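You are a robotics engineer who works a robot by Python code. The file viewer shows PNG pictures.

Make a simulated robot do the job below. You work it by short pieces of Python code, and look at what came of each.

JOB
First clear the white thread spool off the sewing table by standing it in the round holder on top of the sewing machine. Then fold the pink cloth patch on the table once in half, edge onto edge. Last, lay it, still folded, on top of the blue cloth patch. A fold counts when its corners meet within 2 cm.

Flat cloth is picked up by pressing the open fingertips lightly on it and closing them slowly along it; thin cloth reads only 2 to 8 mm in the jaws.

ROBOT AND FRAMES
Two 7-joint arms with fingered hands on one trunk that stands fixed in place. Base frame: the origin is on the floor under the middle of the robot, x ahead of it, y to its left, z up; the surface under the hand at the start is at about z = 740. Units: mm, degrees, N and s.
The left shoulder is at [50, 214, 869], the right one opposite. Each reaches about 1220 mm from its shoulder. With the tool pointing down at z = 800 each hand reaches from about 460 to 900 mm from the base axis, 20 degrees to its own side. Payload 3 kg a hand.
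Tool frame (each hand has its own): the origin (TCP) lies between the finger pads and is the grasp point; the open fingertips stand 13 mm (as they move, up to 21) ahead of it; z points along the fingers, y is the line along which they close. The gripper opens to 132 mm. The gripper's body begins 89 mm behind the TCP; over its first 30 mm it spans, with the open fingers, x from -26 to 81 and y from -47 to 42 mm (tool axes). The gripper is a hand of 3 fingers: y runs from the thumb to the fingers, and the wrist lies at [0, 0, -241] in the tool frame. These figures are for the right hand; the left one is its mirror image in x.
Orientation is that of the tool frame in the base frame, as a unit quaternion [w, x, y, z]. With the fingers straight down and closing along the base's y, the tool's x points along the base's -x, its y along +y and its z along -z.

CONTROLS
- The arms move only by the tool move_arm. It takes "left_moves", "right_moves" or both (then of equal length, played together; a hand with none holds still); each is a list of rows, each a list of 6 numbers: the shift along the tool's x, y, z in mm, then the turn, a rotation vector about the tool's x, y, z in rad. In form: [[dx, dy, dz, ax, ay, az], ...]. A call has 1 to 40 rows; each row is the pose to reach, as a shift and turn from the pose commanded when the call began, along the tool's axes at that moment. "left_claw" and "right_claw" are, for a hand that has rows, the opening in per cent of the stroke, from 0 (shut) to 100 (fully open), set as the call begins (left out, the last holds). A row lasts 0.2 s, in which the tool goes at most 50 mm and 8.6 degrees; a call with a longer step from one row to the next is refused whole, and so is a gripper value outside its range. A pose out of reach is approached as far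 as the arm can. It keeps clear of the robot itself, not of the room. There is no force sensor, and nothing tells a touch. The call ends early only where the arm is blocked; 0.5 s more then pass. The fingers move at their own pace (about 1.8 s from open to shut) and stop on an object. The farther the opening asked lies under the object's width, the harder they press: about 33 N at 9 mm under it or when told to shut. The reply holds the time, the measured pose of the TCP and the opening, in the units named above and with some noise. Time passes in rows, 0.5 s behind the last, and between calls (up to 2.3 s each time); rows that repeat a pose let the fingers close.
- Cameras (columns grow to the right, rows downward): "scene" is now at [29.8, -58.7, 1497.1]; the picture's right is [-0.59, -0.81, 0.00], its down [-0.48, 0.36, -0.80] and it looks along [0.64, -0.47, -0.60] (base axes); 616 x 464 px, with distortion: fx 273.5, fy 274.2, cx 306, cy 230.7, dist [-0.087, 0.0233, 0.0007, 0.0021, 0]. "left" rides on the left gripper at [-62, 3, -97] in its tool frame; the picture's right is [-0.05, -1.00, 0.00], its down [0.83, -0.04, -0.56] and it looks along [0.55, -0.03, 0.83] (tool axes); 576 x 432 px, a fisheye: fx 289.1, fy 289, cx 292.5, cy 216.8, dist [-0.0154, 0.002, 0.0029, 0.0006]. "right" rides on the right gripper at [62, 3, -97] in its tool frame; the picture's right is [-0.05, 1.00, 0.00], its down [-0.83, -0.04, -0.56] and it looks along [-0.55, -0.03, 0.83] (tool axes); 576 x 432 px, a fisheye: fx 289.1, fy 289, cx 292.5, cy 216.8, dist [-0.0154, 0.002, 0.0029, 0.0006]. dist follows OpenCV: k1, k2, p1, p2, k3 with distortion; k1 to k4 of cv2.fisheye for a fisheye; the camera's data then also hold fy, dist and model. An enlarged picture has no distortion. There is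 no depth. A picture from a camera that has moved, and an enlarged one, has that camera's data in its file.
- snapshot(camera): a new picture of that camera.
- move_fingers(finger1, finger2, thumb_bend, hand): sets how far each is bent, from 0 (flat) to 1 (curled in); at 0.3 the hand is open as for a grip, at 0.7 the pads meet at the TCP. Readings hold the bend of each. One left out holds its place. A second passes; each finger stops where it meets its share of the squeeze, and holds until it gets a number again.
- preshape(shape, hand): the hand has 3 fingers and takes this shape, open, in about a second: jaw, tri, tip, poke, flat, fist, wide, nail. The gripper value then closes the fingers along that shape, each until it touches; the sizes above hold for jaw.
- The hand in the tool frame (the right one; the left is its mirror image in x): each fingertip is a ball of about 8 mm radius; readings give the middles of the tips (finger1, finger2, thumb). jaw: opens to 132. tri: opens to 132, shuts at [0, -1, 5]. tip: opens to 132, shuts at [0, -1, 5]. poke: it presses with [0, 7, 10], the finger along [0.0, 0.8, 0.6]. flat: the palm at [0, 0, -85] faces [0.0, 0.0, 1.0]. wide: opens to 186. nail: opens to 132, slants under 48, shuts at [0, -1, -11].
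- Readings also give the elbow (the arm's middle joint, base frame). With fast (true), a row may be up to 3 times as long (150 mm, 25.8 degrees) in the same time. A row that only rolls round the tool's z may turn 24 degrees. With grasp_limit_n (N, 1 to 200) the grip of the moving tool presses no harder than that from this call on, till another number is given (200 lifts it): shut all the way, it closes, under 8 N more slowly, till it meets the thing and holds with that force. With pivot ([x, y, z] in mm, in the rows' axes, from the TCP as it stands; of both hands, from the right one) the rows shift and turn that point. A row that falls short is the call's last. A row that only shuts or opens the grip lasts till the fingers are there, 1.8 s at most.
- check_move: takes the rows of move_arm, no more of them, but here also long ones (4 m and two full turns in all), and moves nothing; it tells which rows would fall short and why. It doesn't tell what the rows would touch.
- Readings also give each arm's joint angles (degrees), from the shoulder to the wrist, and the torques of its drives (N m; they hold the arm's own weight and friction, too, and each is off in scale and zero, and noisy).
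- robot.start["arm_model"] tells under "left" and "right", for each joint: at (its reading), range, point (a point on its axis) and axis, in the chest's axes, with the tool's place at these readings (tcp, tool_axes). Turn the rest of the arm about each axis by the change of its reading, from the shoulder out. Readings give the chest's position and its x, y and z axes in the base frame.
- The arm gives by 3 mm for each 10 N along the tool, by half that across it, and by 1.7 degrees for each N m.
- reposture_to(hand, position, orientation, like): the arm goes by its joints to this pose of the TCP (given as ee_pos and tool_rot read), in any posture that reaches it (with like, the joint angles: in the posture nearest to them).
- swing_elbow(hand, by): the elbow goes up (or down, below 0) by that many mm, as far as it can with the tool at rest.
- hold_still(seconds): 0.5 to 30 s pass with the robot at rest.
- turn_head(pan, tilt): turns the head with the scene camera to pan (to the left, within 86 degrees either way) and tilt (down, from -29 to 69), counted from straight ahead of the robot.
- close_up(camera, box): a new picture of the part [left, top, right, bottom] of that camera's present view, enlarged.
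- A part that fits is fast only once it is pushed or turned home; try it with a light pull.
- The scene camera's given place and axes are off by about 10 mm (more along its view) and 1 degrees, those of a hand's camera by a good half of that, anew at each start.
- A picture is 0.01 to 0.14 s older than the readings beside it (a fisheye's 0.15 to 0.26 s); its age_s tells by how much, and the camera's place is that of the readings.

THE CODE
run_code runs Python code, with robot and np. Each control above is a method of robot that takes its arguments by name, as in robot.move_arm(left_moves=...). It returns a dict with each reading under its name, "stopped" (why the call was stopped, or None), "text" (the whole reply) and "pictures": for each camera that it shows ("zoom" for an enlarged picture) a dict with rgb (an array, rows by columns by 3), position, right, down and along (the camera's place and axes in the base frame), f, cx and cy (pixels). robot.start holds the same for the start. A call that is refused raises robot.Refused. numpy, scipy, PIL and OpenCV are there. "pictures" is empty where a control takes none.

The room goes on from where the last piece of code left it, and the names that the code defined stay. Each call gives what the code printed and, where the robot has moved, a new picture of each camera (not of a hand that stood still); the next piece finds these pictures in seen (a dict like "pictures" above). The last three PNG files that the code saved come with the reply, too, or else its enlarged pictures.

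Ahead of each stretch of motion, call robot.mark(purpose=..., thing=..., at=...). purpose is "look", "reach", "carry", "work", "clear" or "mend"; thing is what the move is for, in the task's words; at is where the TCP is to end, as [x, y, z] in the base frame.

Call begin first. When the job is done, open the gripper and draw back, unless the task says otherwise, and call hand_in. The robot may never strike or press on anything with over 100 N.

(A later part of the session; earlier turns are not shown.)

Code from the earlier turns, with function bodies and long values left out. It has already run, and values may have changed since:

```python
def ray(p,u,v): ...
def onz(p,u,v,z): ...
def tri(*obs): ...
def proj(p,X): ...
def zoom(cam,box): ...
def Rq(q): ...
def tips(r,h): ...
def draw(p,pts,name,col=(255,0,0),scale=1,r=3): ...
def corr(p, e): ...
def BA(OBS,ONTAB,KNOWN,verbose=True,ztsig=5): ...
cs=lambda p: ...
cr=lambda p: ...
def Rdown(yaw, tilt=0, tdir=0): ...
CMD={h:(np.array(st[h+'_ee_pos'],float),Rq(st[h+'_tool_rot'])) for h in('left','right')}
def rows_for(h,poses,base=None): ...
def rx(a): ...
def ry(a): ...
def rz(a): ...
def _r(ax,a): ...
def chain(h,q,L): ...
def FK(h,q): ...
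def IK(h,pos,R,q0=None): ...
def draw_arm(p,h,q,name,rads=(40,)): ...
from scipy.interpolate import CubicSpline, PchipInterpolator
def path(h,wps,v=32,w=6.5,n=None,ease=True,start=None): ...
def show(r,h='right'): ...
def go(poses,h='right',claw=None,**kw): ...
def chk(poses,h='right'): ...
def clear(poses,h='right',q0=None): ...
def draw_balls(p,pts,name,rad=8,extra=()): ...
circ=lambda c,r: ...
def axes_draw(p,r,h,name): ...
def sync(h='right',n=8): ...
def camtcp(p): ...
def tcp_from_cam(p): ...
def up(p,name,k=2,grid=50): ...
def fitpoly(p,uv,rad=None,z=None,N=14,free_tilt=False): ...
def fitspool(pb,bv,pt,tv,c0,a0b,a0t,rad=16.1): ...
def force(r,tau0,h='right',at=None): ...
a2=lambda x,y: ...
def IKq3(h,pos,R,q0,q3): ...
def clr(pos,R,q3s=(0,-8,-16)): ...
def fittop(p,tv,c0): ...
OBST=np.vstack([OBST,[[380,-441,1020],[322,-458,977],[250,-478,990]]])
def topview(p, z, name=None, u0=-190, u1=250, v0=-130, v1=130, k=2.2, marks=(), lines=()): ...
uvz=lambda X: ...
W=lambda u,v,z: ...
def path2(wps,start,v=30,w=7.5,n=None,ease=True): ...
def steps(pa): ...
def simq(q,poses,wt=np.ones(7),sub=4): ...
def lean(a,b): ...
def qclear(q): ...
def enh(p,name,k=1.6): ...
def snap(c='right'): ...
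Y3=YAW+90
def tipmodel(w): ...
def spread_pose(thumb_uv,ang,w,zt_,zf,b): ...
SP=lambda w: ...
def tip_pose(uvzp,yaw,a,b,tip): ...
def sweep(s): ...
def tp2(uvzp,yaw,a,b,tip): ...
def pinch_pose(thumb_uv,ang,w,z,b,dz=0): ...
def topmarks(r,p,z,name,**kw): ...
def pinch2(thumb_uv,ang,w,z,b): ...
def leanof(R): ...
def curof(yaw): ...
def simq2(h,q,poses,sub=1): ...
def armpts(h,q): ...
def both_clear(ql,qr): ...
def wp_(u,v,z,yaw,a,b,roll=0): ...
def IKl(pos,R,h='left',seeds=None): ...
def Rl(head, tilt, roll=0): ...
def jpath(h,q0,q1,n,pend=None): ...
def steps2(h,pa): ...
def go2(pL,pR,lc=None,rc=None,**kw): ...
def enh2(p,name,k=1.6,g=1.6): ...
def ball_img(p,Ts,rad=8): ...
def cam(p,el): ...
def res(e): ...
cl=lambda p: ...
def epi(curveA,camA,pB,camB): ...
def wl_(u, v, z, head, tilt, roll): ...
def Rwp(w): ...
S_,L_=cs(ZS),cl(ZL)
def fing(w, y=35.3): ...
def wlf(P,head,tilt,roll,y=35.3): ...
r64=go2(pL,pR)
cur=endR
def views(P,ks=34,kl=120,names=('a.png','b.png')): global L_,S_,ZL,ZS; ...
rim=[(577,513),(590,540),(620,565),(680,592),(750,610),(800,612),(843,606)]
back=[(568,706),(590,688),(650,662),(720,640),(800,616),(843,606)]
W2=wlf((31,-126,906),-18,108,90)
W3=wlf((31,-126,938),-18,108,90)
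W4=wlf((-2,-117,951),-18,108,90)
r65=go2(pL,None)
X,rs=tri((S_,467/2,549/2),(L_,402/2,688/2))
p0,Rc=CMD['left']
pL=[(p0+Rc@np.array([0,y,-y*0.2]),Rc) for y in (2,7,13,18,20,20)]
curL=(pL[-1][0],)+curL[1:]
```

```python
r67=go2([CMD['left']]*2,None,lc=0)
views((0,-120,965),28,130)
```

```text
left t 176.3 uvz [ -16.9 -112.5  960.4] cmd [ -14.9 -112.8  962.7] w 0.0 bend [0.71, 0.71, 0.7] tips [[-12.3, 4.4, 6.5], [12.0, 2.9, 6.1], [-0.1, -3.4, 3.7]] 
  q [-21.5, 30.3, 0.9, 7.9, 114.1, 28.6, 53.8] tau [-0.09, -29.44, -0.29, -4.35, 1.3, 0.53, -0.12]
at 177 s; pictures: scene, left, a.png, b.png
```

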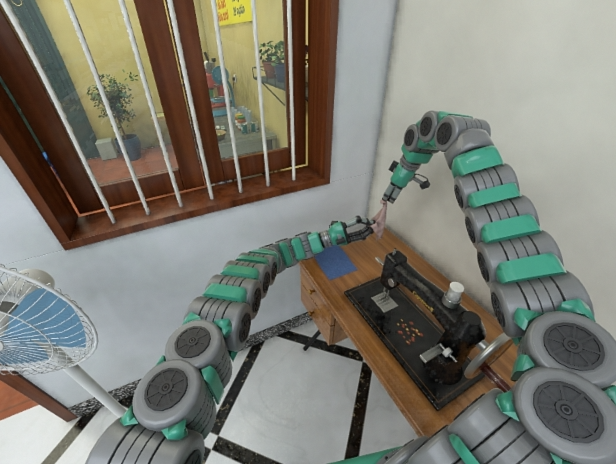

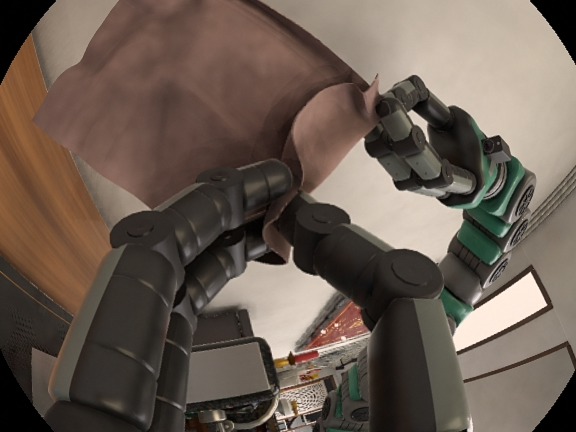

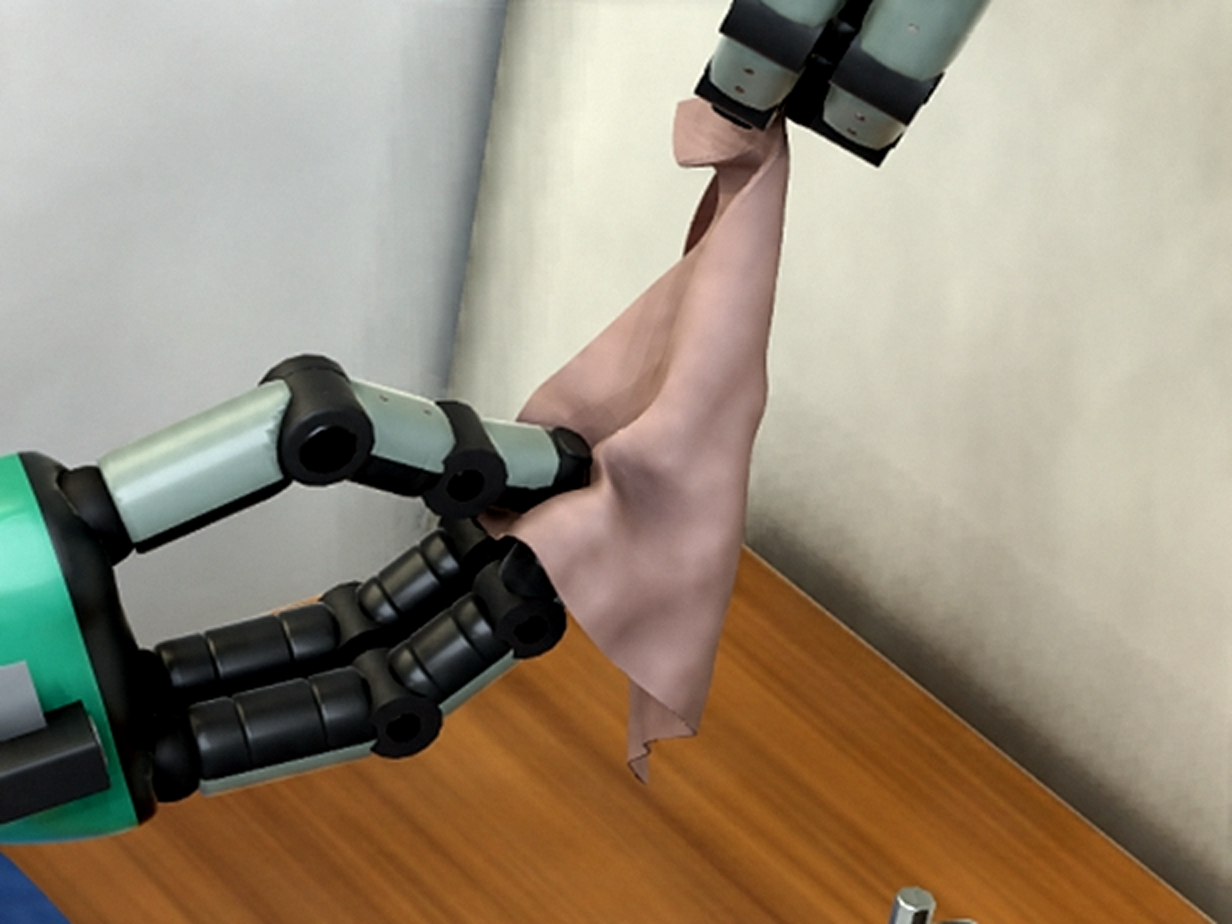

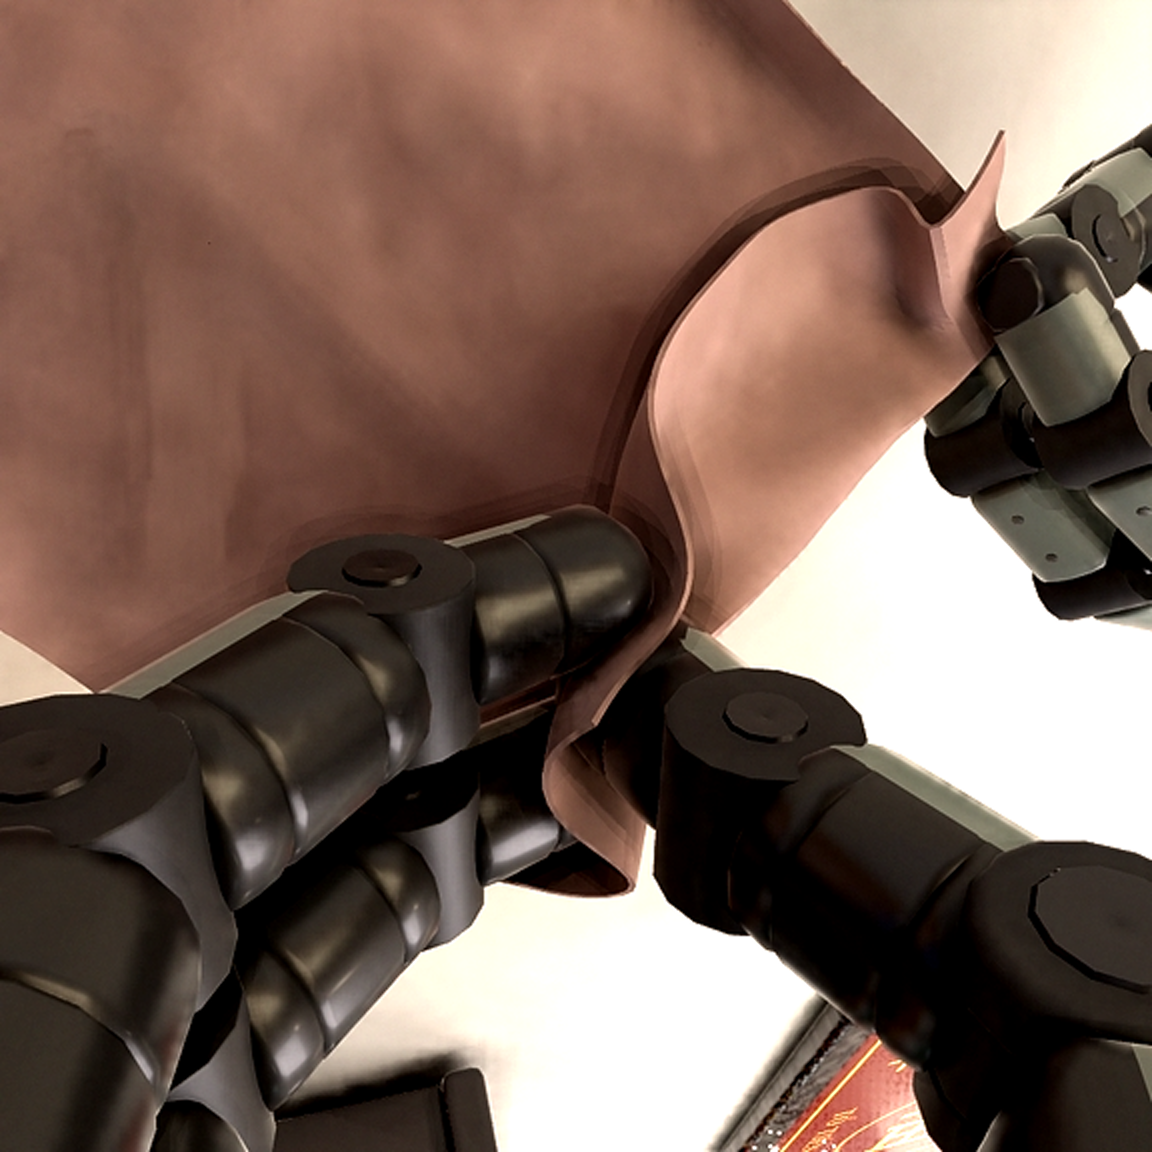

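```python
def hs_(h,pose):
    s=1 if h=='right' else -1
    P=[(12,8,5,9),(-12,8,5,9),(12,30,-8,12),(-12,30,-8,12),(12,52,-35,13),(-12,52,-35,13),(12,41,-62,11),(-12,41,-62,11),(0,-9,4,10),(0,-32,-6,13),(0,-58,-28,14),(0,-46,-60,12),(0,0,-125,45),(0,0,-170,42),(0,0,-230,52),(62*s,3,-103,23),(-40*s,0,-125,20)]
    P=np.array(P,float); return P[:,:3]@pose[1].T+pose[0],P[:,3]
def hgap(pl,pr):
    A,ra=hs_('left',pl); B,rb=hs_('right',pr); return (np.linalg.norm(A[:,None]-B[None],axis=2)-ra[:,None]-rb[None]).min()
def hobs(h,p):
    A,ra=hs_(h,p); return (np.linalg.norm(A[:,None]-OBST[None],axis=2)-ra[:,None]).min(),(A[:,2]-ra).min()
PINL=np.array([0,0,5.]); PINR=np.array([-6,0,8.])
def Lw(P,head,tilt,roll):
    w=wl_(0,0,0,head,tilt,roll); return (W(*P)-Rwp(w)@PINL,)+w[1:]
def Rw_(P,yaw,a,b):
    w=wp_(0,0,0,yaw,a,b); return (W(*P)-Rwp(w)@PINR,)+w[1:]
def pind(pl,pr): return np.linalg.norm(pl[0]+pl[1]@PINL-pr[0]-pr[1]@PINR)
def sync2(KL,KR,n,ts=None):
    """keyframes (incl. start) at shared times -> eased poses"""
    ts=np.linspace(0,1,len(KL)) if ts is None else np.array(ts,float)/ts[-1]
    tt=np.linspace(0,n,2001); vel=np.minimum(1,np.minimum(tt,n-tt)/2.0+0.1); cum=np.cumsum(vel); cum=(cum-cum[0])/(cum[-1]-cum[0]); out=[]
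    for K in (KL,KR):
        X=np.array([np.r_[p,y,t*np.cos(np.radians(d)),t*np.sin(np.radians(d)),r] for p,y,t,d,r in K],float); f=PchipInterpolator(ts,X)
        mk=lambda x:(x[:3],Rdown(x[3],np.hypot(x[4],x[5]),np.degrees(np.arctan2(x[5],x[4])))@rx(x[6]))
        out.append([mk(f(np.interp(i,tt,cum))) for i in range(1,n+1)])
    return out
def review(pL,pR,r,every=4):
    print('steps',np.round(steps2('left',pL),1),np.round(steps2('right',pR),1)); print('pin dist',[int(pind(a,b)) for a,b in zip(pL,pR)]); print('hand gap',[int(hgap(a,b)) for a,b in zip(pL,pR)])
    print('obst L',int(min(hobs('left',a)[0] for a in pL)),'R',int(min(hobs('right',a)[0] for a in pR)),'low L',round(min(hobs('left',a)[1] for a in pL),1),'R',round(min(hobs('right',a)[1] for a in pR),1))
    QL=simq2('left',np.array(r['left_joint angles']),pL); QR=simq2('right',np.array(r['right_joint angles']),pR)
    for i in sorted(set(list(range(every-1,len(pL),every))+[len(pL)-1])): print(i,both_clear(QL[i],QR[i]))
    print(robot.check_move(left_moves=rows_for('left',pL),right_moves=rows_for('right',pR))['text'].split('\n')[0])
print(pind(CMD['left'],CMD['right']),uvz(CMD['left'][0]+CMD['left'][1]@PINL),uvz(CMD['right'][0]+CMD['right'][1]@PINR))
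endL=Lw((15,-20,965),0,68,0); endR=Rw_((105,-20,945),Y3,25,0)
pL,pR=sync2([curL,Lw((0,-72,965),-9,88,48),endL],[cur,Rw_((75,-66,1013),Y3+58,22,0),endR],20)
review(pL,pR,r67)
```

```text
90.21110193851042 [ -10.4 -114.3  964.2] [  44.8 -100.5 1034.2]
steps [6.2 5.7] [11.3  7.2]
pin dist [90, 91, 91, 91, 91, 91, 90, 90, 89, 89, 88, 87, 86, 86, 85, 86, 87, 88, 91, 92]
hand gap [46, 46, 47, 46, 44, 42, 41, 41, 42, 44, 46, 46, 44, 41, 40, 39, 40, 43, 46, 47]
obst L 76 R 138 low L 842.7 R 931.2
3 L [-22, 28, 1, 9, 110, 27, 40] mach 201 spool 455 umax -184 vmax -39 zmin 918 | R [67, 18, -26, 1, 39, 30, -125] mach 273 spool 235 umax 56 vmax -162 zmin 1088 | LR 382
7 L [-21, 27, 1, 10, 104, 23, 25] mach 215 spool 457 umax -185 vmax -36 zmin 955 | R [55, 17, -20, 5, 36, 28, -104] mach 272 spool 250 umax 66 vmax -149 zmin 1089 | LR 360
11 L [-19, 26, -1, 9, 97, 20, 13] mach 228 spool 461 umax -181 vmax -31 zmin 986 | R [47, 18, -16, 6, 30, 27, -79] mach 269 spool 240 umax 77 vmax -134 zmin 1087 | LR 335
15 L [-17, 26, -4, 7, 85, 17, 8] mach 243 spool 466 umax -170 vmax -26 zmin 1013 | R [41, 20, -12, 6, 26, 25, -55] mach 262 spool 221 umax 89 vmax -116 zmin 1084 | LR 305
19 L [-17, 27, -4, 4, 68, 17, 10] mach 255 spool 471 umax -158 vmax -20 zmin 1035 | R [37, 21, -9, 6, 23, 24, -37] mach 248 spool 200 umax 99 vmax -100 zmin 1081 | LR 281
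every row is in reach
at 179 s; pictures: scene
```

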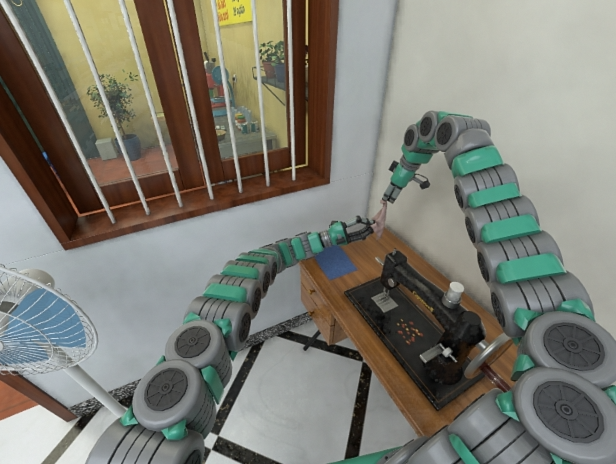

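```python
robot.mark(purpose='work',thing='pink cloth patch',at=[float(x) for x in endR[0]])
r68=go2(pL,pR); curL=endL; cur=endR
```

```text
left t 183.8 uvz [  8.1 -17.5 966.1] cmd [ 10.4 -20.  966.9] w 0.0 bend [0.72, 0.71, 0.7] tips [[-12.2, 3.4, 5.9], [11.9, 3.5, 5.7], [0.3, -2.1, 4.1]] 
  q [-17.2, 26.7, -3.7, 4.0, 67.6, 17.1, 10.3] tau [0.67, -30.97, 0.27, -4.9, 1.22, 0.11, -0.04]
right t 183.8 uvz [100.3 -24.4 951.7] cmd [ 99.  -23.4 952.3] w 0.0 bend [0.74, 0.71, 0.7] tips [[11.6, -3.9, 3.8], [-12.0, 2.3, 6.3], [-0.2, -1.4, 2.2]] 
  q [36.8, 20.9, -9.3, 5.6, 22.8, 24.4, -36.8] tau [0.0, -21.38, 2.7, -4.56, 0.49, -0.18, 0.0]
at 184 s; pictures: scene, right, left
```

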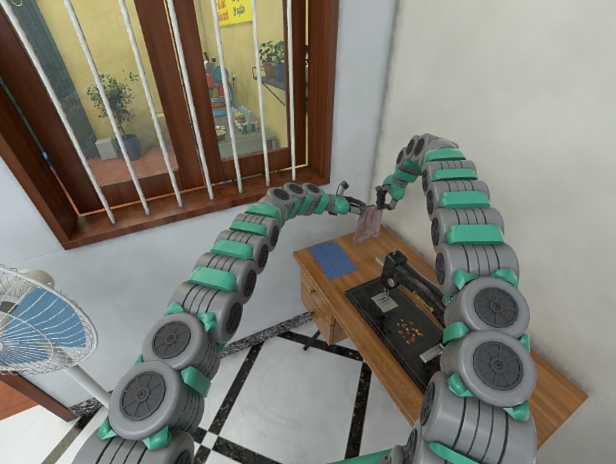

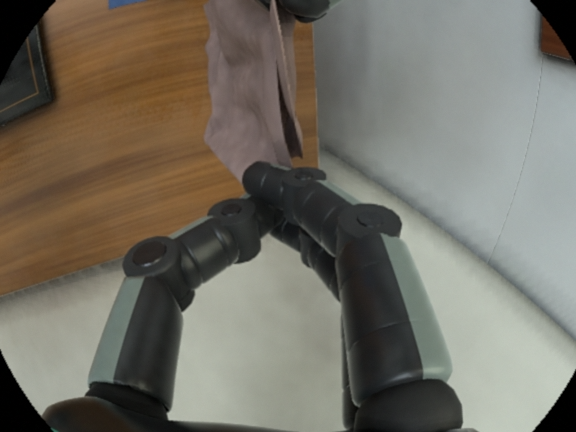

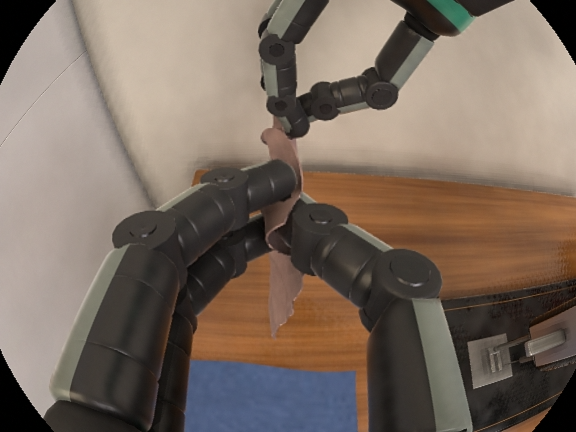

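```python
views((60,-20,870),36,200); ZR=zoom('right',[120,0,450,300]); enh2(ZR,'c.png',1.6,2)
```

```text
at 188 s; pictures: a.png, b.png, c.png
```

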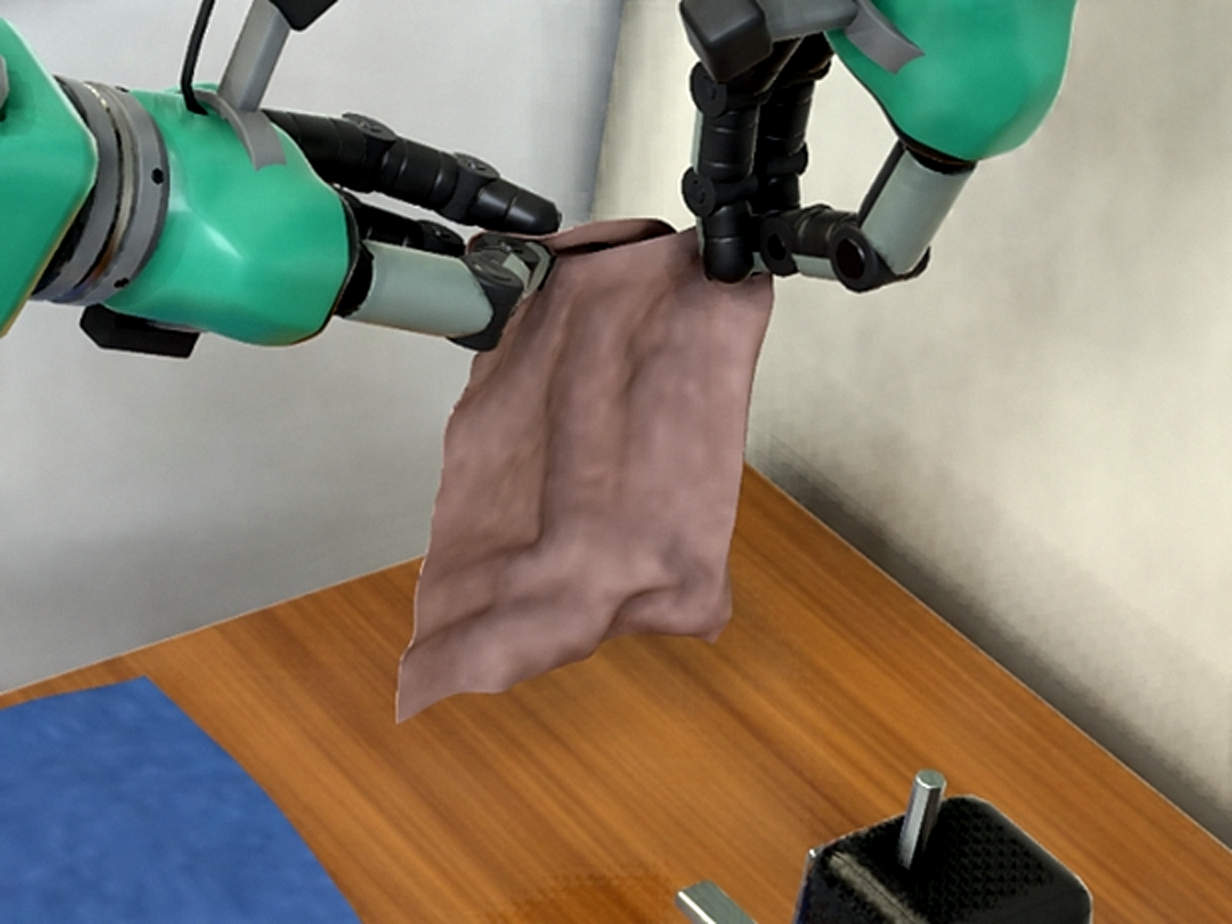

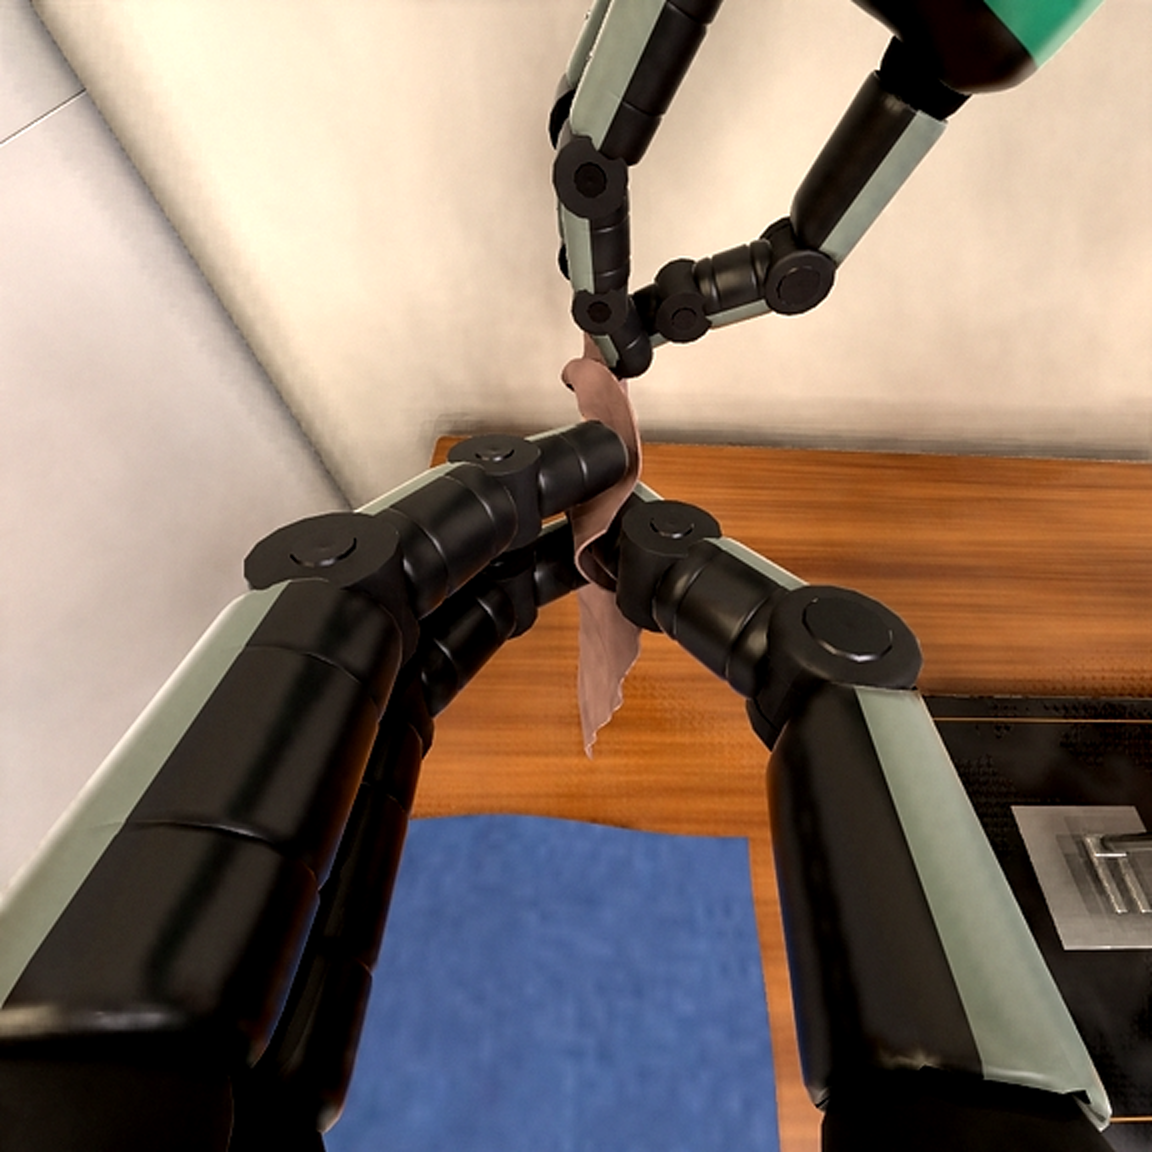

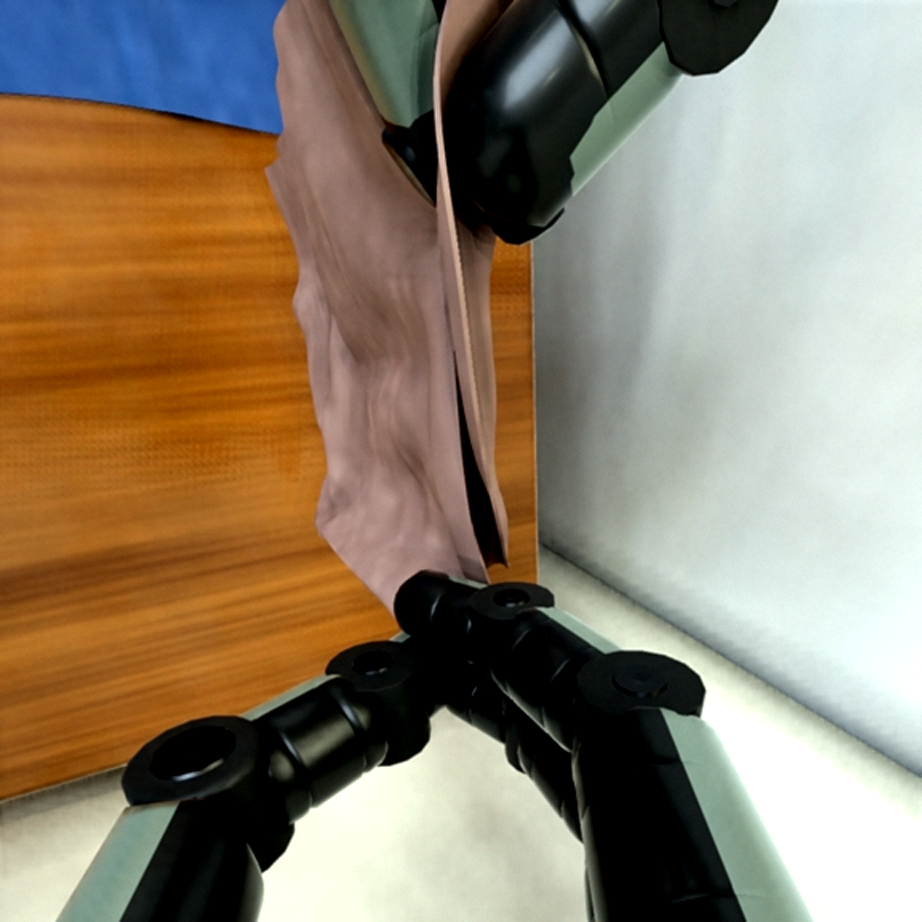

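```python
R_=cr(ZR)
X,rs=tri((S_,398/2,723/2),(L_,590/2,758/2)); print('p4',uvz(X).round(1),rs)
for ps_ in [(716,642),(731,610)]:
    X,rs=tri((S_,ps_[0]/2,ps_[1]/2),(R_,320/1.6,530/1.6)); print('p1',uvz(X).round(1),rs)
X,rs=tri((S_,398/2,723/2),(R_,265/1.6,170/1.6)); print('p4',uvz(X).round(1),rs)
print(uvz(onz(S_,716/2,642/2,790)),uvz(onz(S_,716/2,642/2,780)))
Z=zoom('scene',[360,203,392,227]); enh2(Z,'a.png',2)
```

```text
p4 [ -9.1 -18.  791.9] [0.3, 0.3]
p1 [113.8 -25.7 788.6] [2.1, 2.1]
p1 [110.9 -28.9 805.2] [0.5, 0.5]
p4 [ -8.3 -18.9 791.8] [0.9, 0.9]
[110.5 -26.2 790. ] [119.7 -16.7 780. ]
at 188 s; pictures: a.png
```

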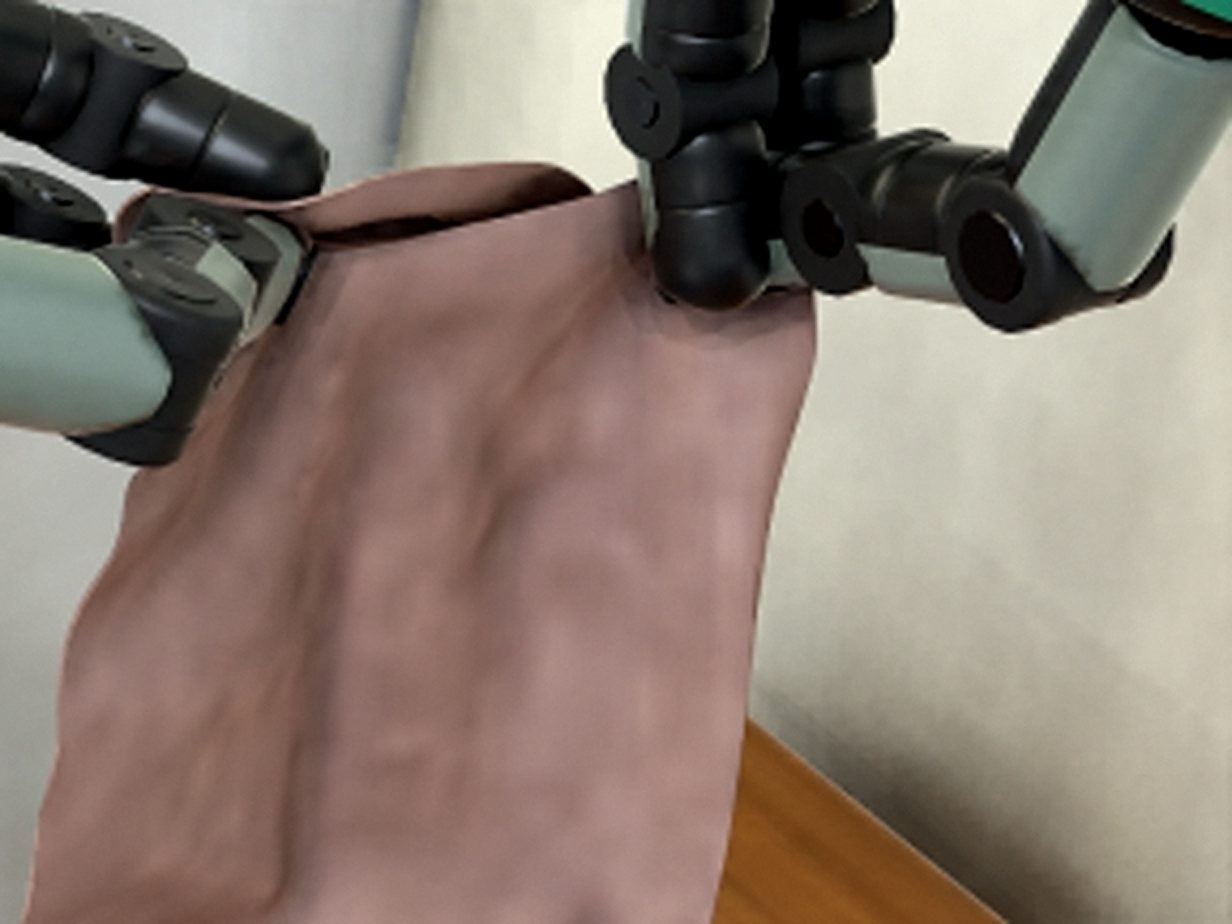

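```python
KL=[curL,Lw((17,-3,935),0,68,0),Lw((18,-12,910),0,67,0),Lw((19,-58,872),0,65,0),Lw((20,-98,836),0,62,0)]
KR=[cur,Rw_((108,-3,916),Y3,25,0),Rw_((109,-12,891),Y3,23,0),Rw_((110,-58,853),Y3,16,0),Rw_((111,-98,817),Y3,10,0)]
pL,pR=sync2(KL,KR,18,ts=[0,34,60,120,175]); review(pL,pR,r68,5)
print([tuple(uvz(p[0]).round().astype(int)[1:]) for p in pL])
```

```text
steps [11.5  0.6] [11.4  1.3]
pin dist [92, 92, 92, 92, 92, 92, 92, 92, 92, 92, 92, 92, 92, 92, 92, 92, 92, 92]
hand gap [47, 48, 48, 48, 48, 48, 48, 48, 48, 48, 49, 49, 49, 49, 49, 48, 47, 46]
obst L 53 R 108 low L 816.4 R 809.4
4 L [-18, 29, -3, 2, 65, 18, 13] mach 246 spool 486 umax -155 vmax -5 zmin 995 | R [36, 23, -10, 5, 21, 24, -36] mach 221 spool 172 umax 102 vmax -84 zmin 1077 | LR 282
9 L [-12, 27, -8, 6, 73, 15, 3] mach 203 spool 454 umax -151 vmax -40 zmin 962 | R [37, 22, -10, 6, 18, 24, -36] mach 218 spool 174 umax 104 vmax -100 zmin 1045 | LR 275
14 L [-7, 26, -14, 8, 81, 13, -4] mach 159 spool 418 umax -147 vmax -81 zmin 935 | R [38, 22, -11, 7, 16, 24, -36] mach 204 spool 179 umax 105 vmax -122 zmin 1017 | LR 268
17 L [-6, 26, -16, 9, 83, 12, -5] mach 142 spool 404 umax -144 vmax -98 zmin 923 | R [39, 22, -11, 8, 15, 24, -36] mach 196 spool 178 umax 105 vmax -131 zmin 1003 | LR 264
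every row is in reach
[(np.int64(-17), np.int64(964)), (np.int64(-10), np.int64(956)), (np.int64(-5), np.int64(946)), (np.int64(-3), np.int64(937)), (np.int64(-5), np.int64(926)), (np.int64(-10), np.int64(916)), (np.int64(-15), np.int64(907)), (np.int64(-22), np.int64(900)), (np.int64(-31), np.int64(893)), (np.int64(-40), np.int64(887)), (np.int64(-49), np.int64(881)), (np.int64(-58), np.int64(874)), (np.int64(-66), np.int64(868)), (np.int64(-73), np.int64(861)), (np.int64(-81), np.int64(854)), (np.int64(-89), np.int64(847)), (np.int64(-95), np.int64(841)), (np.int64(-98), np.int64(838))]
at 188 s; pictures: scene
```

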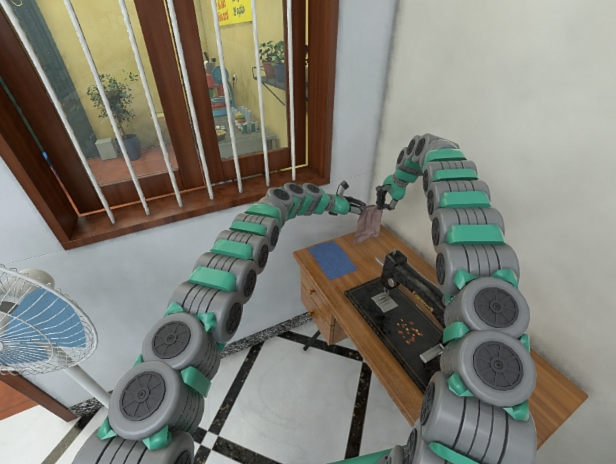

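```python
KL=[curL,Lw((17,-3,932),0,68,0),Lw((18,-17,910),0,67,0),Lw((19,-60,875),0,65,0),Lw((20,-98,836),0,62,0)]
KR=[cur,Rw_((108,-3,913),Y3,25,0),Rw_((109,-17,891),Y3,23,0),Rw_((110,-60,856),Y3,16,0),Rw_((111,-98,817),Y3,10,0)]
pL,pR=sync2(KL,KR,19,ts=[0,38,66,122,177])
robot.mark(purpose='work',thing='pink cloth patch',at=[float(x) for x in KR[-1][0]])
r69=go2(pL,pR); curL=KL[-1]; cur=KR[-1]
views((60,-70,770),30,200); ZR=zoom('right',[150,0,500,330]); enh2(ZR,'c.png',1.6,2)
```

```text
left t 192.5 uvz [ 13.9 -96.8 835. ] cmd [ 15.6 -98.  838.3] w 0.0 bend [0.72, 0.71, 0.7] tips [[-12.2, 3.4, 5.9], [11.9, 3.5, 5.7], [0.3, -2.1, 4.1]] 
  q [-6.7, 26.0, -15.4, 9.1, 83.7, 12.0, -6.0] tau [0.39, -26.2, 0.8, -4.01, 0.88, 0.45, -0.09]
right t 192.5 uvz [105.4 -98.9 824.7] cmd [105.  -99.4 824.9] w 0.0 bend [0.74, 0.71, 0.7] tips [[11.6, -3.9, 3.8], [-12.0, 2.3, 6.3], [-0.2, -1.4, 2.2]] 
  q [37.7, 22.0, -10.4, 8.2, 14.6, 23.9, -36.7] tau [-0.48, -21.82, 2.2, -4.71, 0.2, -0.25, -0.01]
at 195 s; pictures: scene, right, left, a.png, b.png, c.png
```

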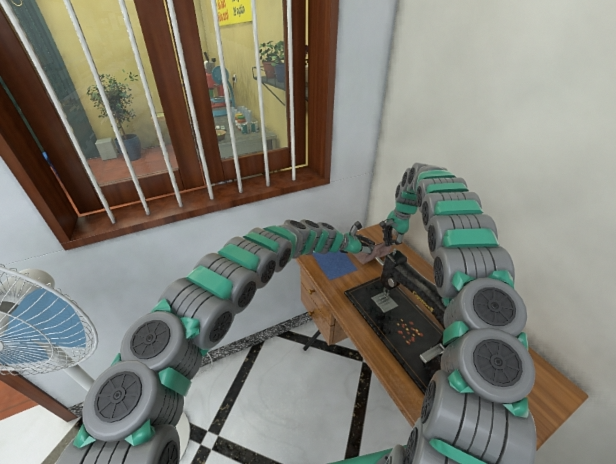

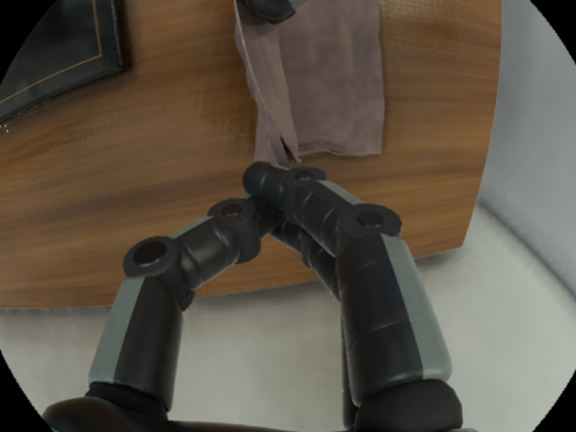

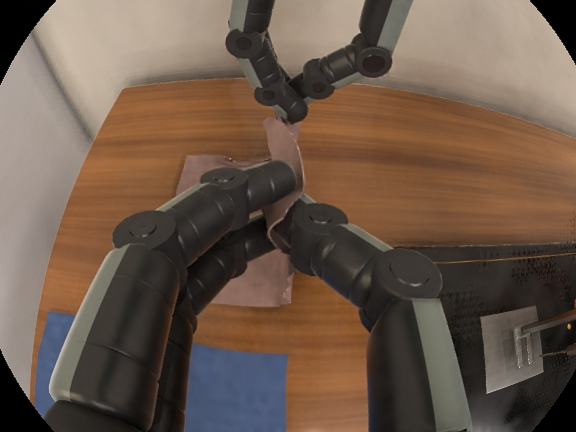

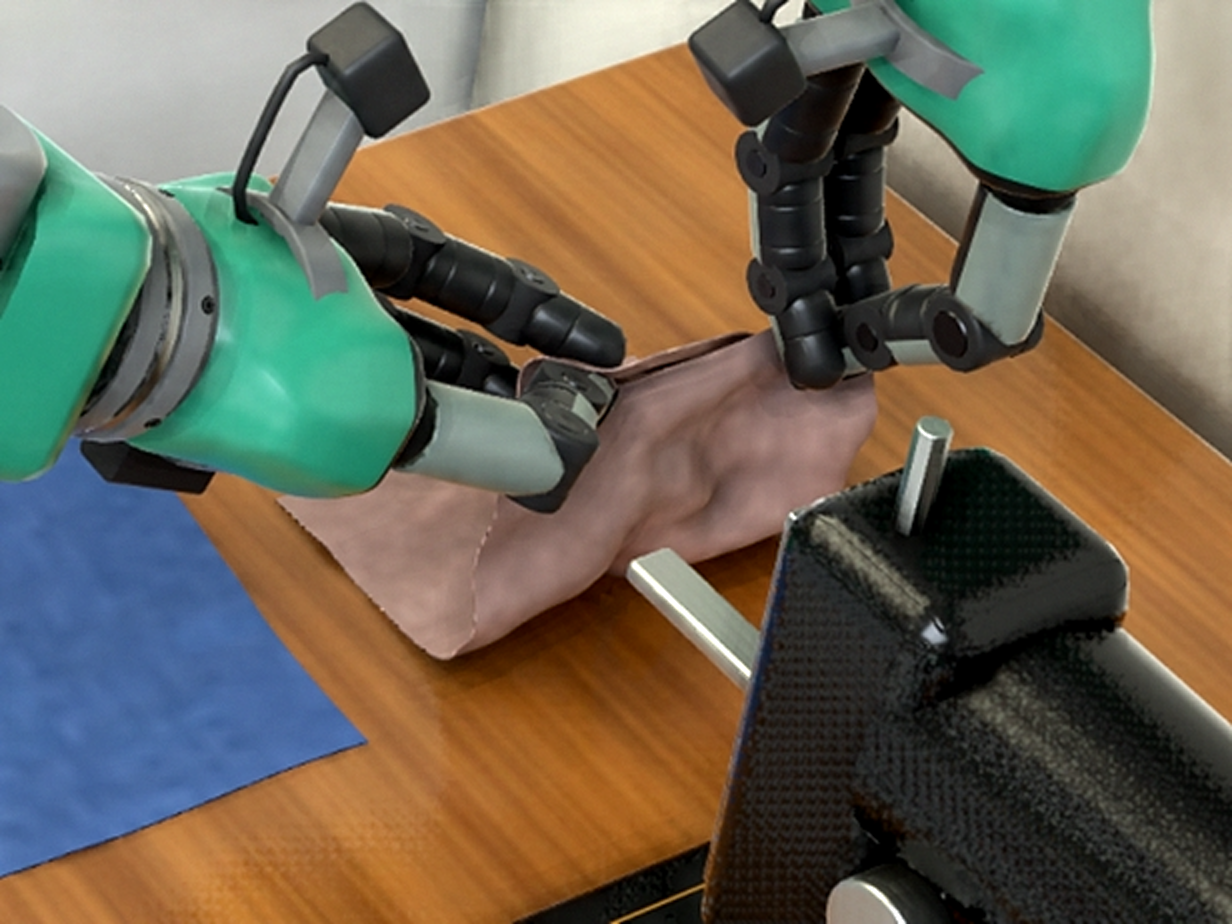

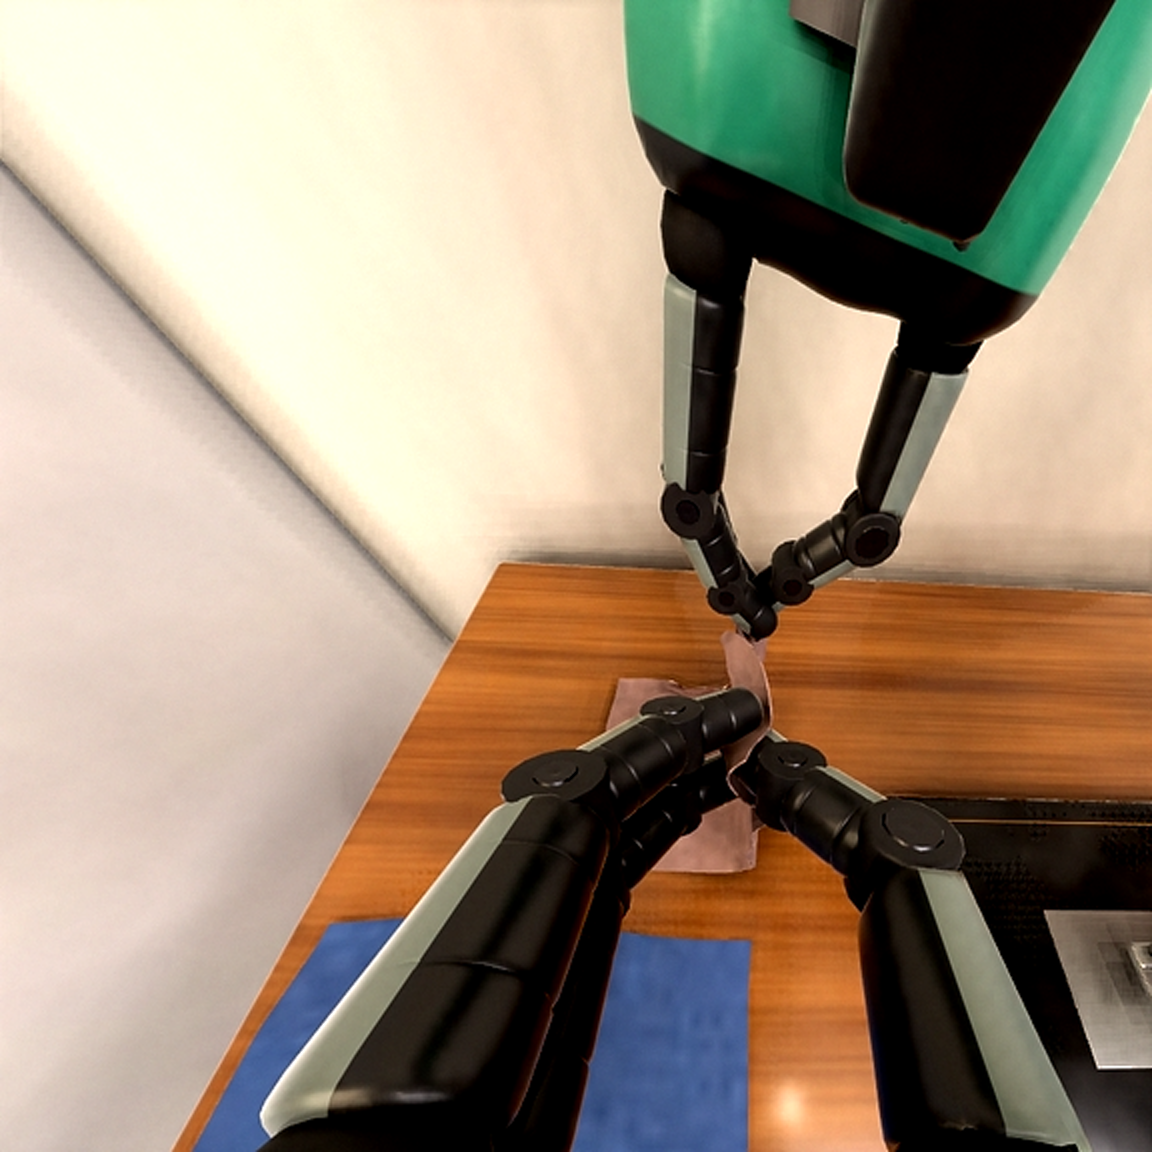

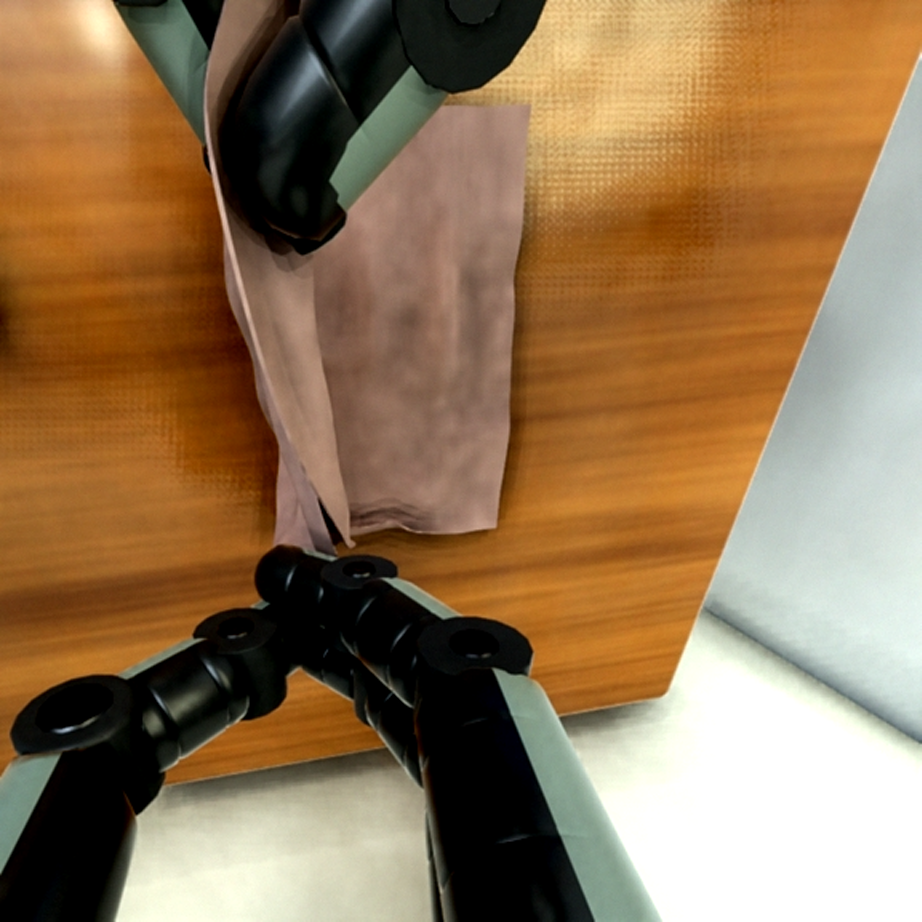

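```python
R_=cr(ZR)
print('p4 R',uvz(onz(R_,530/1.6,105/1.6,741)).round(1),'S',uvz(onz(S_,276/2,498/2,741)).round(1))
print('p1 R',uvz(onz(R_,497/1.6,528/1.6,741)).round(1),'L',uvz(onz(L_,619/2,679/2,741)).round(1))
print('bend L side',uvz(onz(S_,440/2,658/2,743)).round(1),uvz(onz(L_,750/2,871/2,743)).round(1))
print('blue corner S',uvz(onz(S_,367/2,743/2,741)).round(1),'L',uvz(onz(L_,751/2,941/2,741)).round(1))
# where the top corners are now
print('p3',[ (k_,uvz(tri((S_,a/2,b/2),(L_,c/2,d/2))[0]).round(1),tri((S_,a/2,b/2),(L_,c/2,d/2))[1]) for k_,(a,b,c,d) in enumerate([(520,372,728,778)])])
print([uvz(t).round(1) for t in tips(r69,'left')],[uvz(t).round(1) for t in tips(r69,'right')])
Z=zoom('left',[245,95,325,175]); enh2(Z,'a.png',1.5)
```

```text
p4 R [ -4.3 -18.  741. ] S [ -7.8 -16.3 741. ]
p1 R [118.9 -10.  741. ] L [119.4  -8.1 741. ]
bend L side [ -4.8 -89.7 743. ] [  -5.8 -101.4  743. ]
blue corner S [ -38.3 -106.   741. ] L [ -37.9 -102.8  741. ]
p3 [(0, array([  1.6, -92.9, 840.7]), [0.7, 0.7])]
[array([ 24.9, -93.4, 843. ]), array([ 13.4, -93.3, 821.8]), array([ 17.4, -98.9, 832.8])] [array([  93.8, -102.1,  820.3]), array([117.4, -95.6, 818.9]), array([105.6, -99.9, 822.3])]
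at 197 s; pictures: a.png
```

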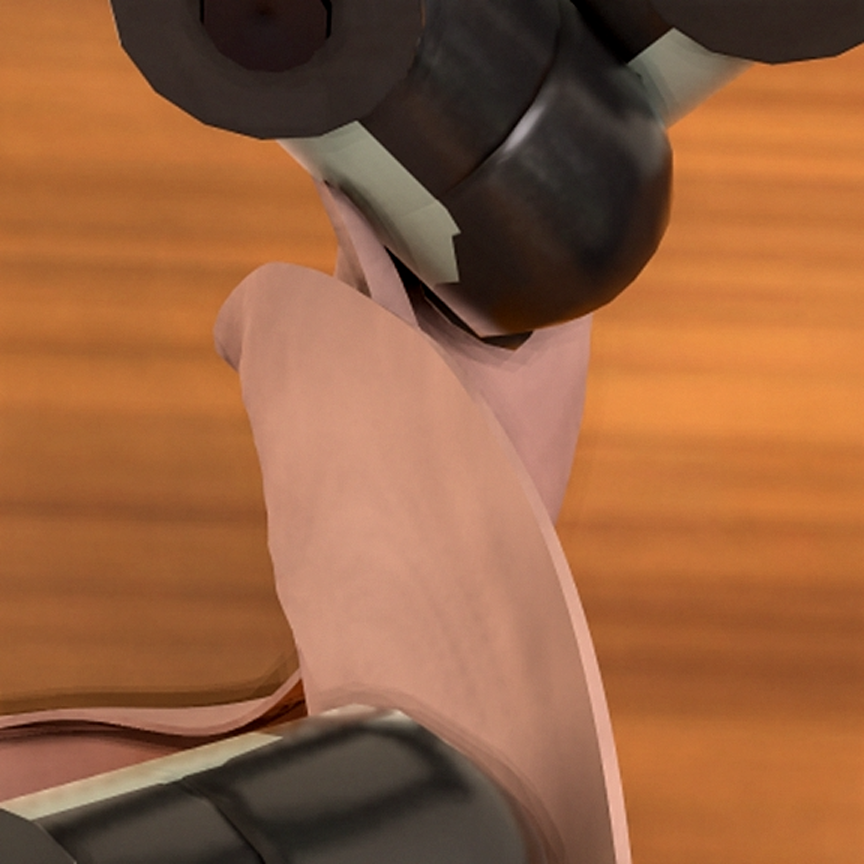

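```python
KL=[curL,Lw((19.5,-80,820),0,62,4),Lw((19,-58,799),0,62,9),Lw((19,-44,781),0,62,13),Lw((19,-38,768),0,62,15)]
KR=[cur,Rw_((111,-81,801),Y3+1,10,0),Rw_((111,-61,783),Y3+2,10,0),Rw_((111,-47,766),Y3+3,11,0),Rw_((111,-41,754),Y3+3,11,0)]
pL,pR=sync2(KL,KR,13,ts=[0,25,55,78,94]); review(pL,pR,r69,5)
```

```text
steps [8.5 1.5] [8.1 0.7]
pin dist [93, 93, 93, 93, 93, 93, 93, 93, 93, 93, 93, 93, 93]
hand gap [46, 47, 48, 48, 48, 48, 48, 48, 48, 47, 47, 47, 47]
obst L 55 R 108 low L 745.0 R 746.2
4 L [-13, 28, -10, 8, 78, 13, 1] mach 159 spool 434 umax -145 vmax -73 zmin 901 | R [37, 24, -11, 6, 12, 25, -35] mach 178 spool 147 umax 105 vmax -107 zmin 982 | LR 265
9 L [-19, 30, -4, 5, 71, 14, 12] mach 184 spool 460 umax -145 vmax -45 zmin 870 | R [37, 27, -11, 3, 10, 26, -35] mach 141 spool 111 umax 105 vmax -84 zmin 953 | LR 267
12 L [-21, 31, -3, 4, 69, 15, 15] mach 192 spool 463 umax -145 vmax -38 zmin 855 | R [36, 28, -11, 2, 8, 26, -34] mach 126 spool 98 umax 105 vmax -77 zmin 940 | LR 267
every row is in reach
at 200 s; pictures: scene
```

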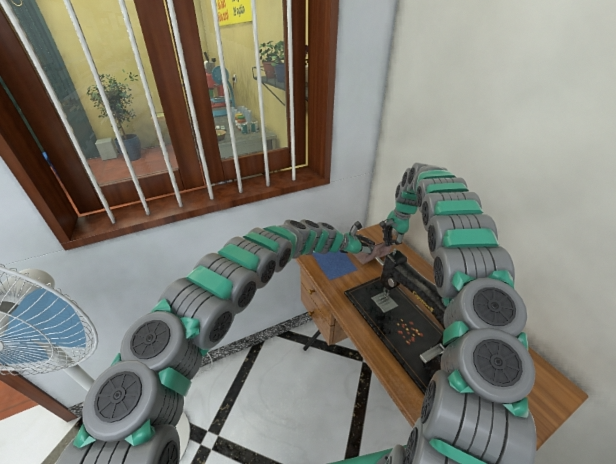

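```python
KR=[cur,Rw_((111,-81,801),Y3,12,1),Rw_((111,-61,783),Y3,14,2),Rw_((111,-47,766),Y3,16,3),Rw_((111,-41,754),Y3,16,3)]
pL,pR=sync2(KL,KR,13,ts=[0,25,55,78,94]); review(pL,pR,r69,7)
```

```text
steps [8.5 1.5] [8.1 1. ]
pin dist [93, 93, 93, 93, 93, 93, 93, 93, 93, 93, 93, 93, 93]
hand gap [46, 46, 47, 47, 48, 48, 48, 47, 44, 42, 41, 40, 40]
obst L 55 R 108 low L 745.0 R 745.1
6 L [-15, 29, -8, 7, 75, 13, 5] mach 169 spool 448 umax -145 vmax -61 zmin 889 | R [37, 23, -11, 8, 14, 22, -35] mach 173 spool 160 umax 99 vmax -108 zmin 969 | LR 261
12 L [-21, 31, -3, 4, 69, 15, 15] mach 192 spool 463 umax -145 vmax -38 zmin 855 | R [37, 25, -11, 7, 13, 20, -34] mach 144 spool 140 umax 95 vmax -93 zmin 935 | LR 260
every row is in reach
at 202 s; pictures: scene
```

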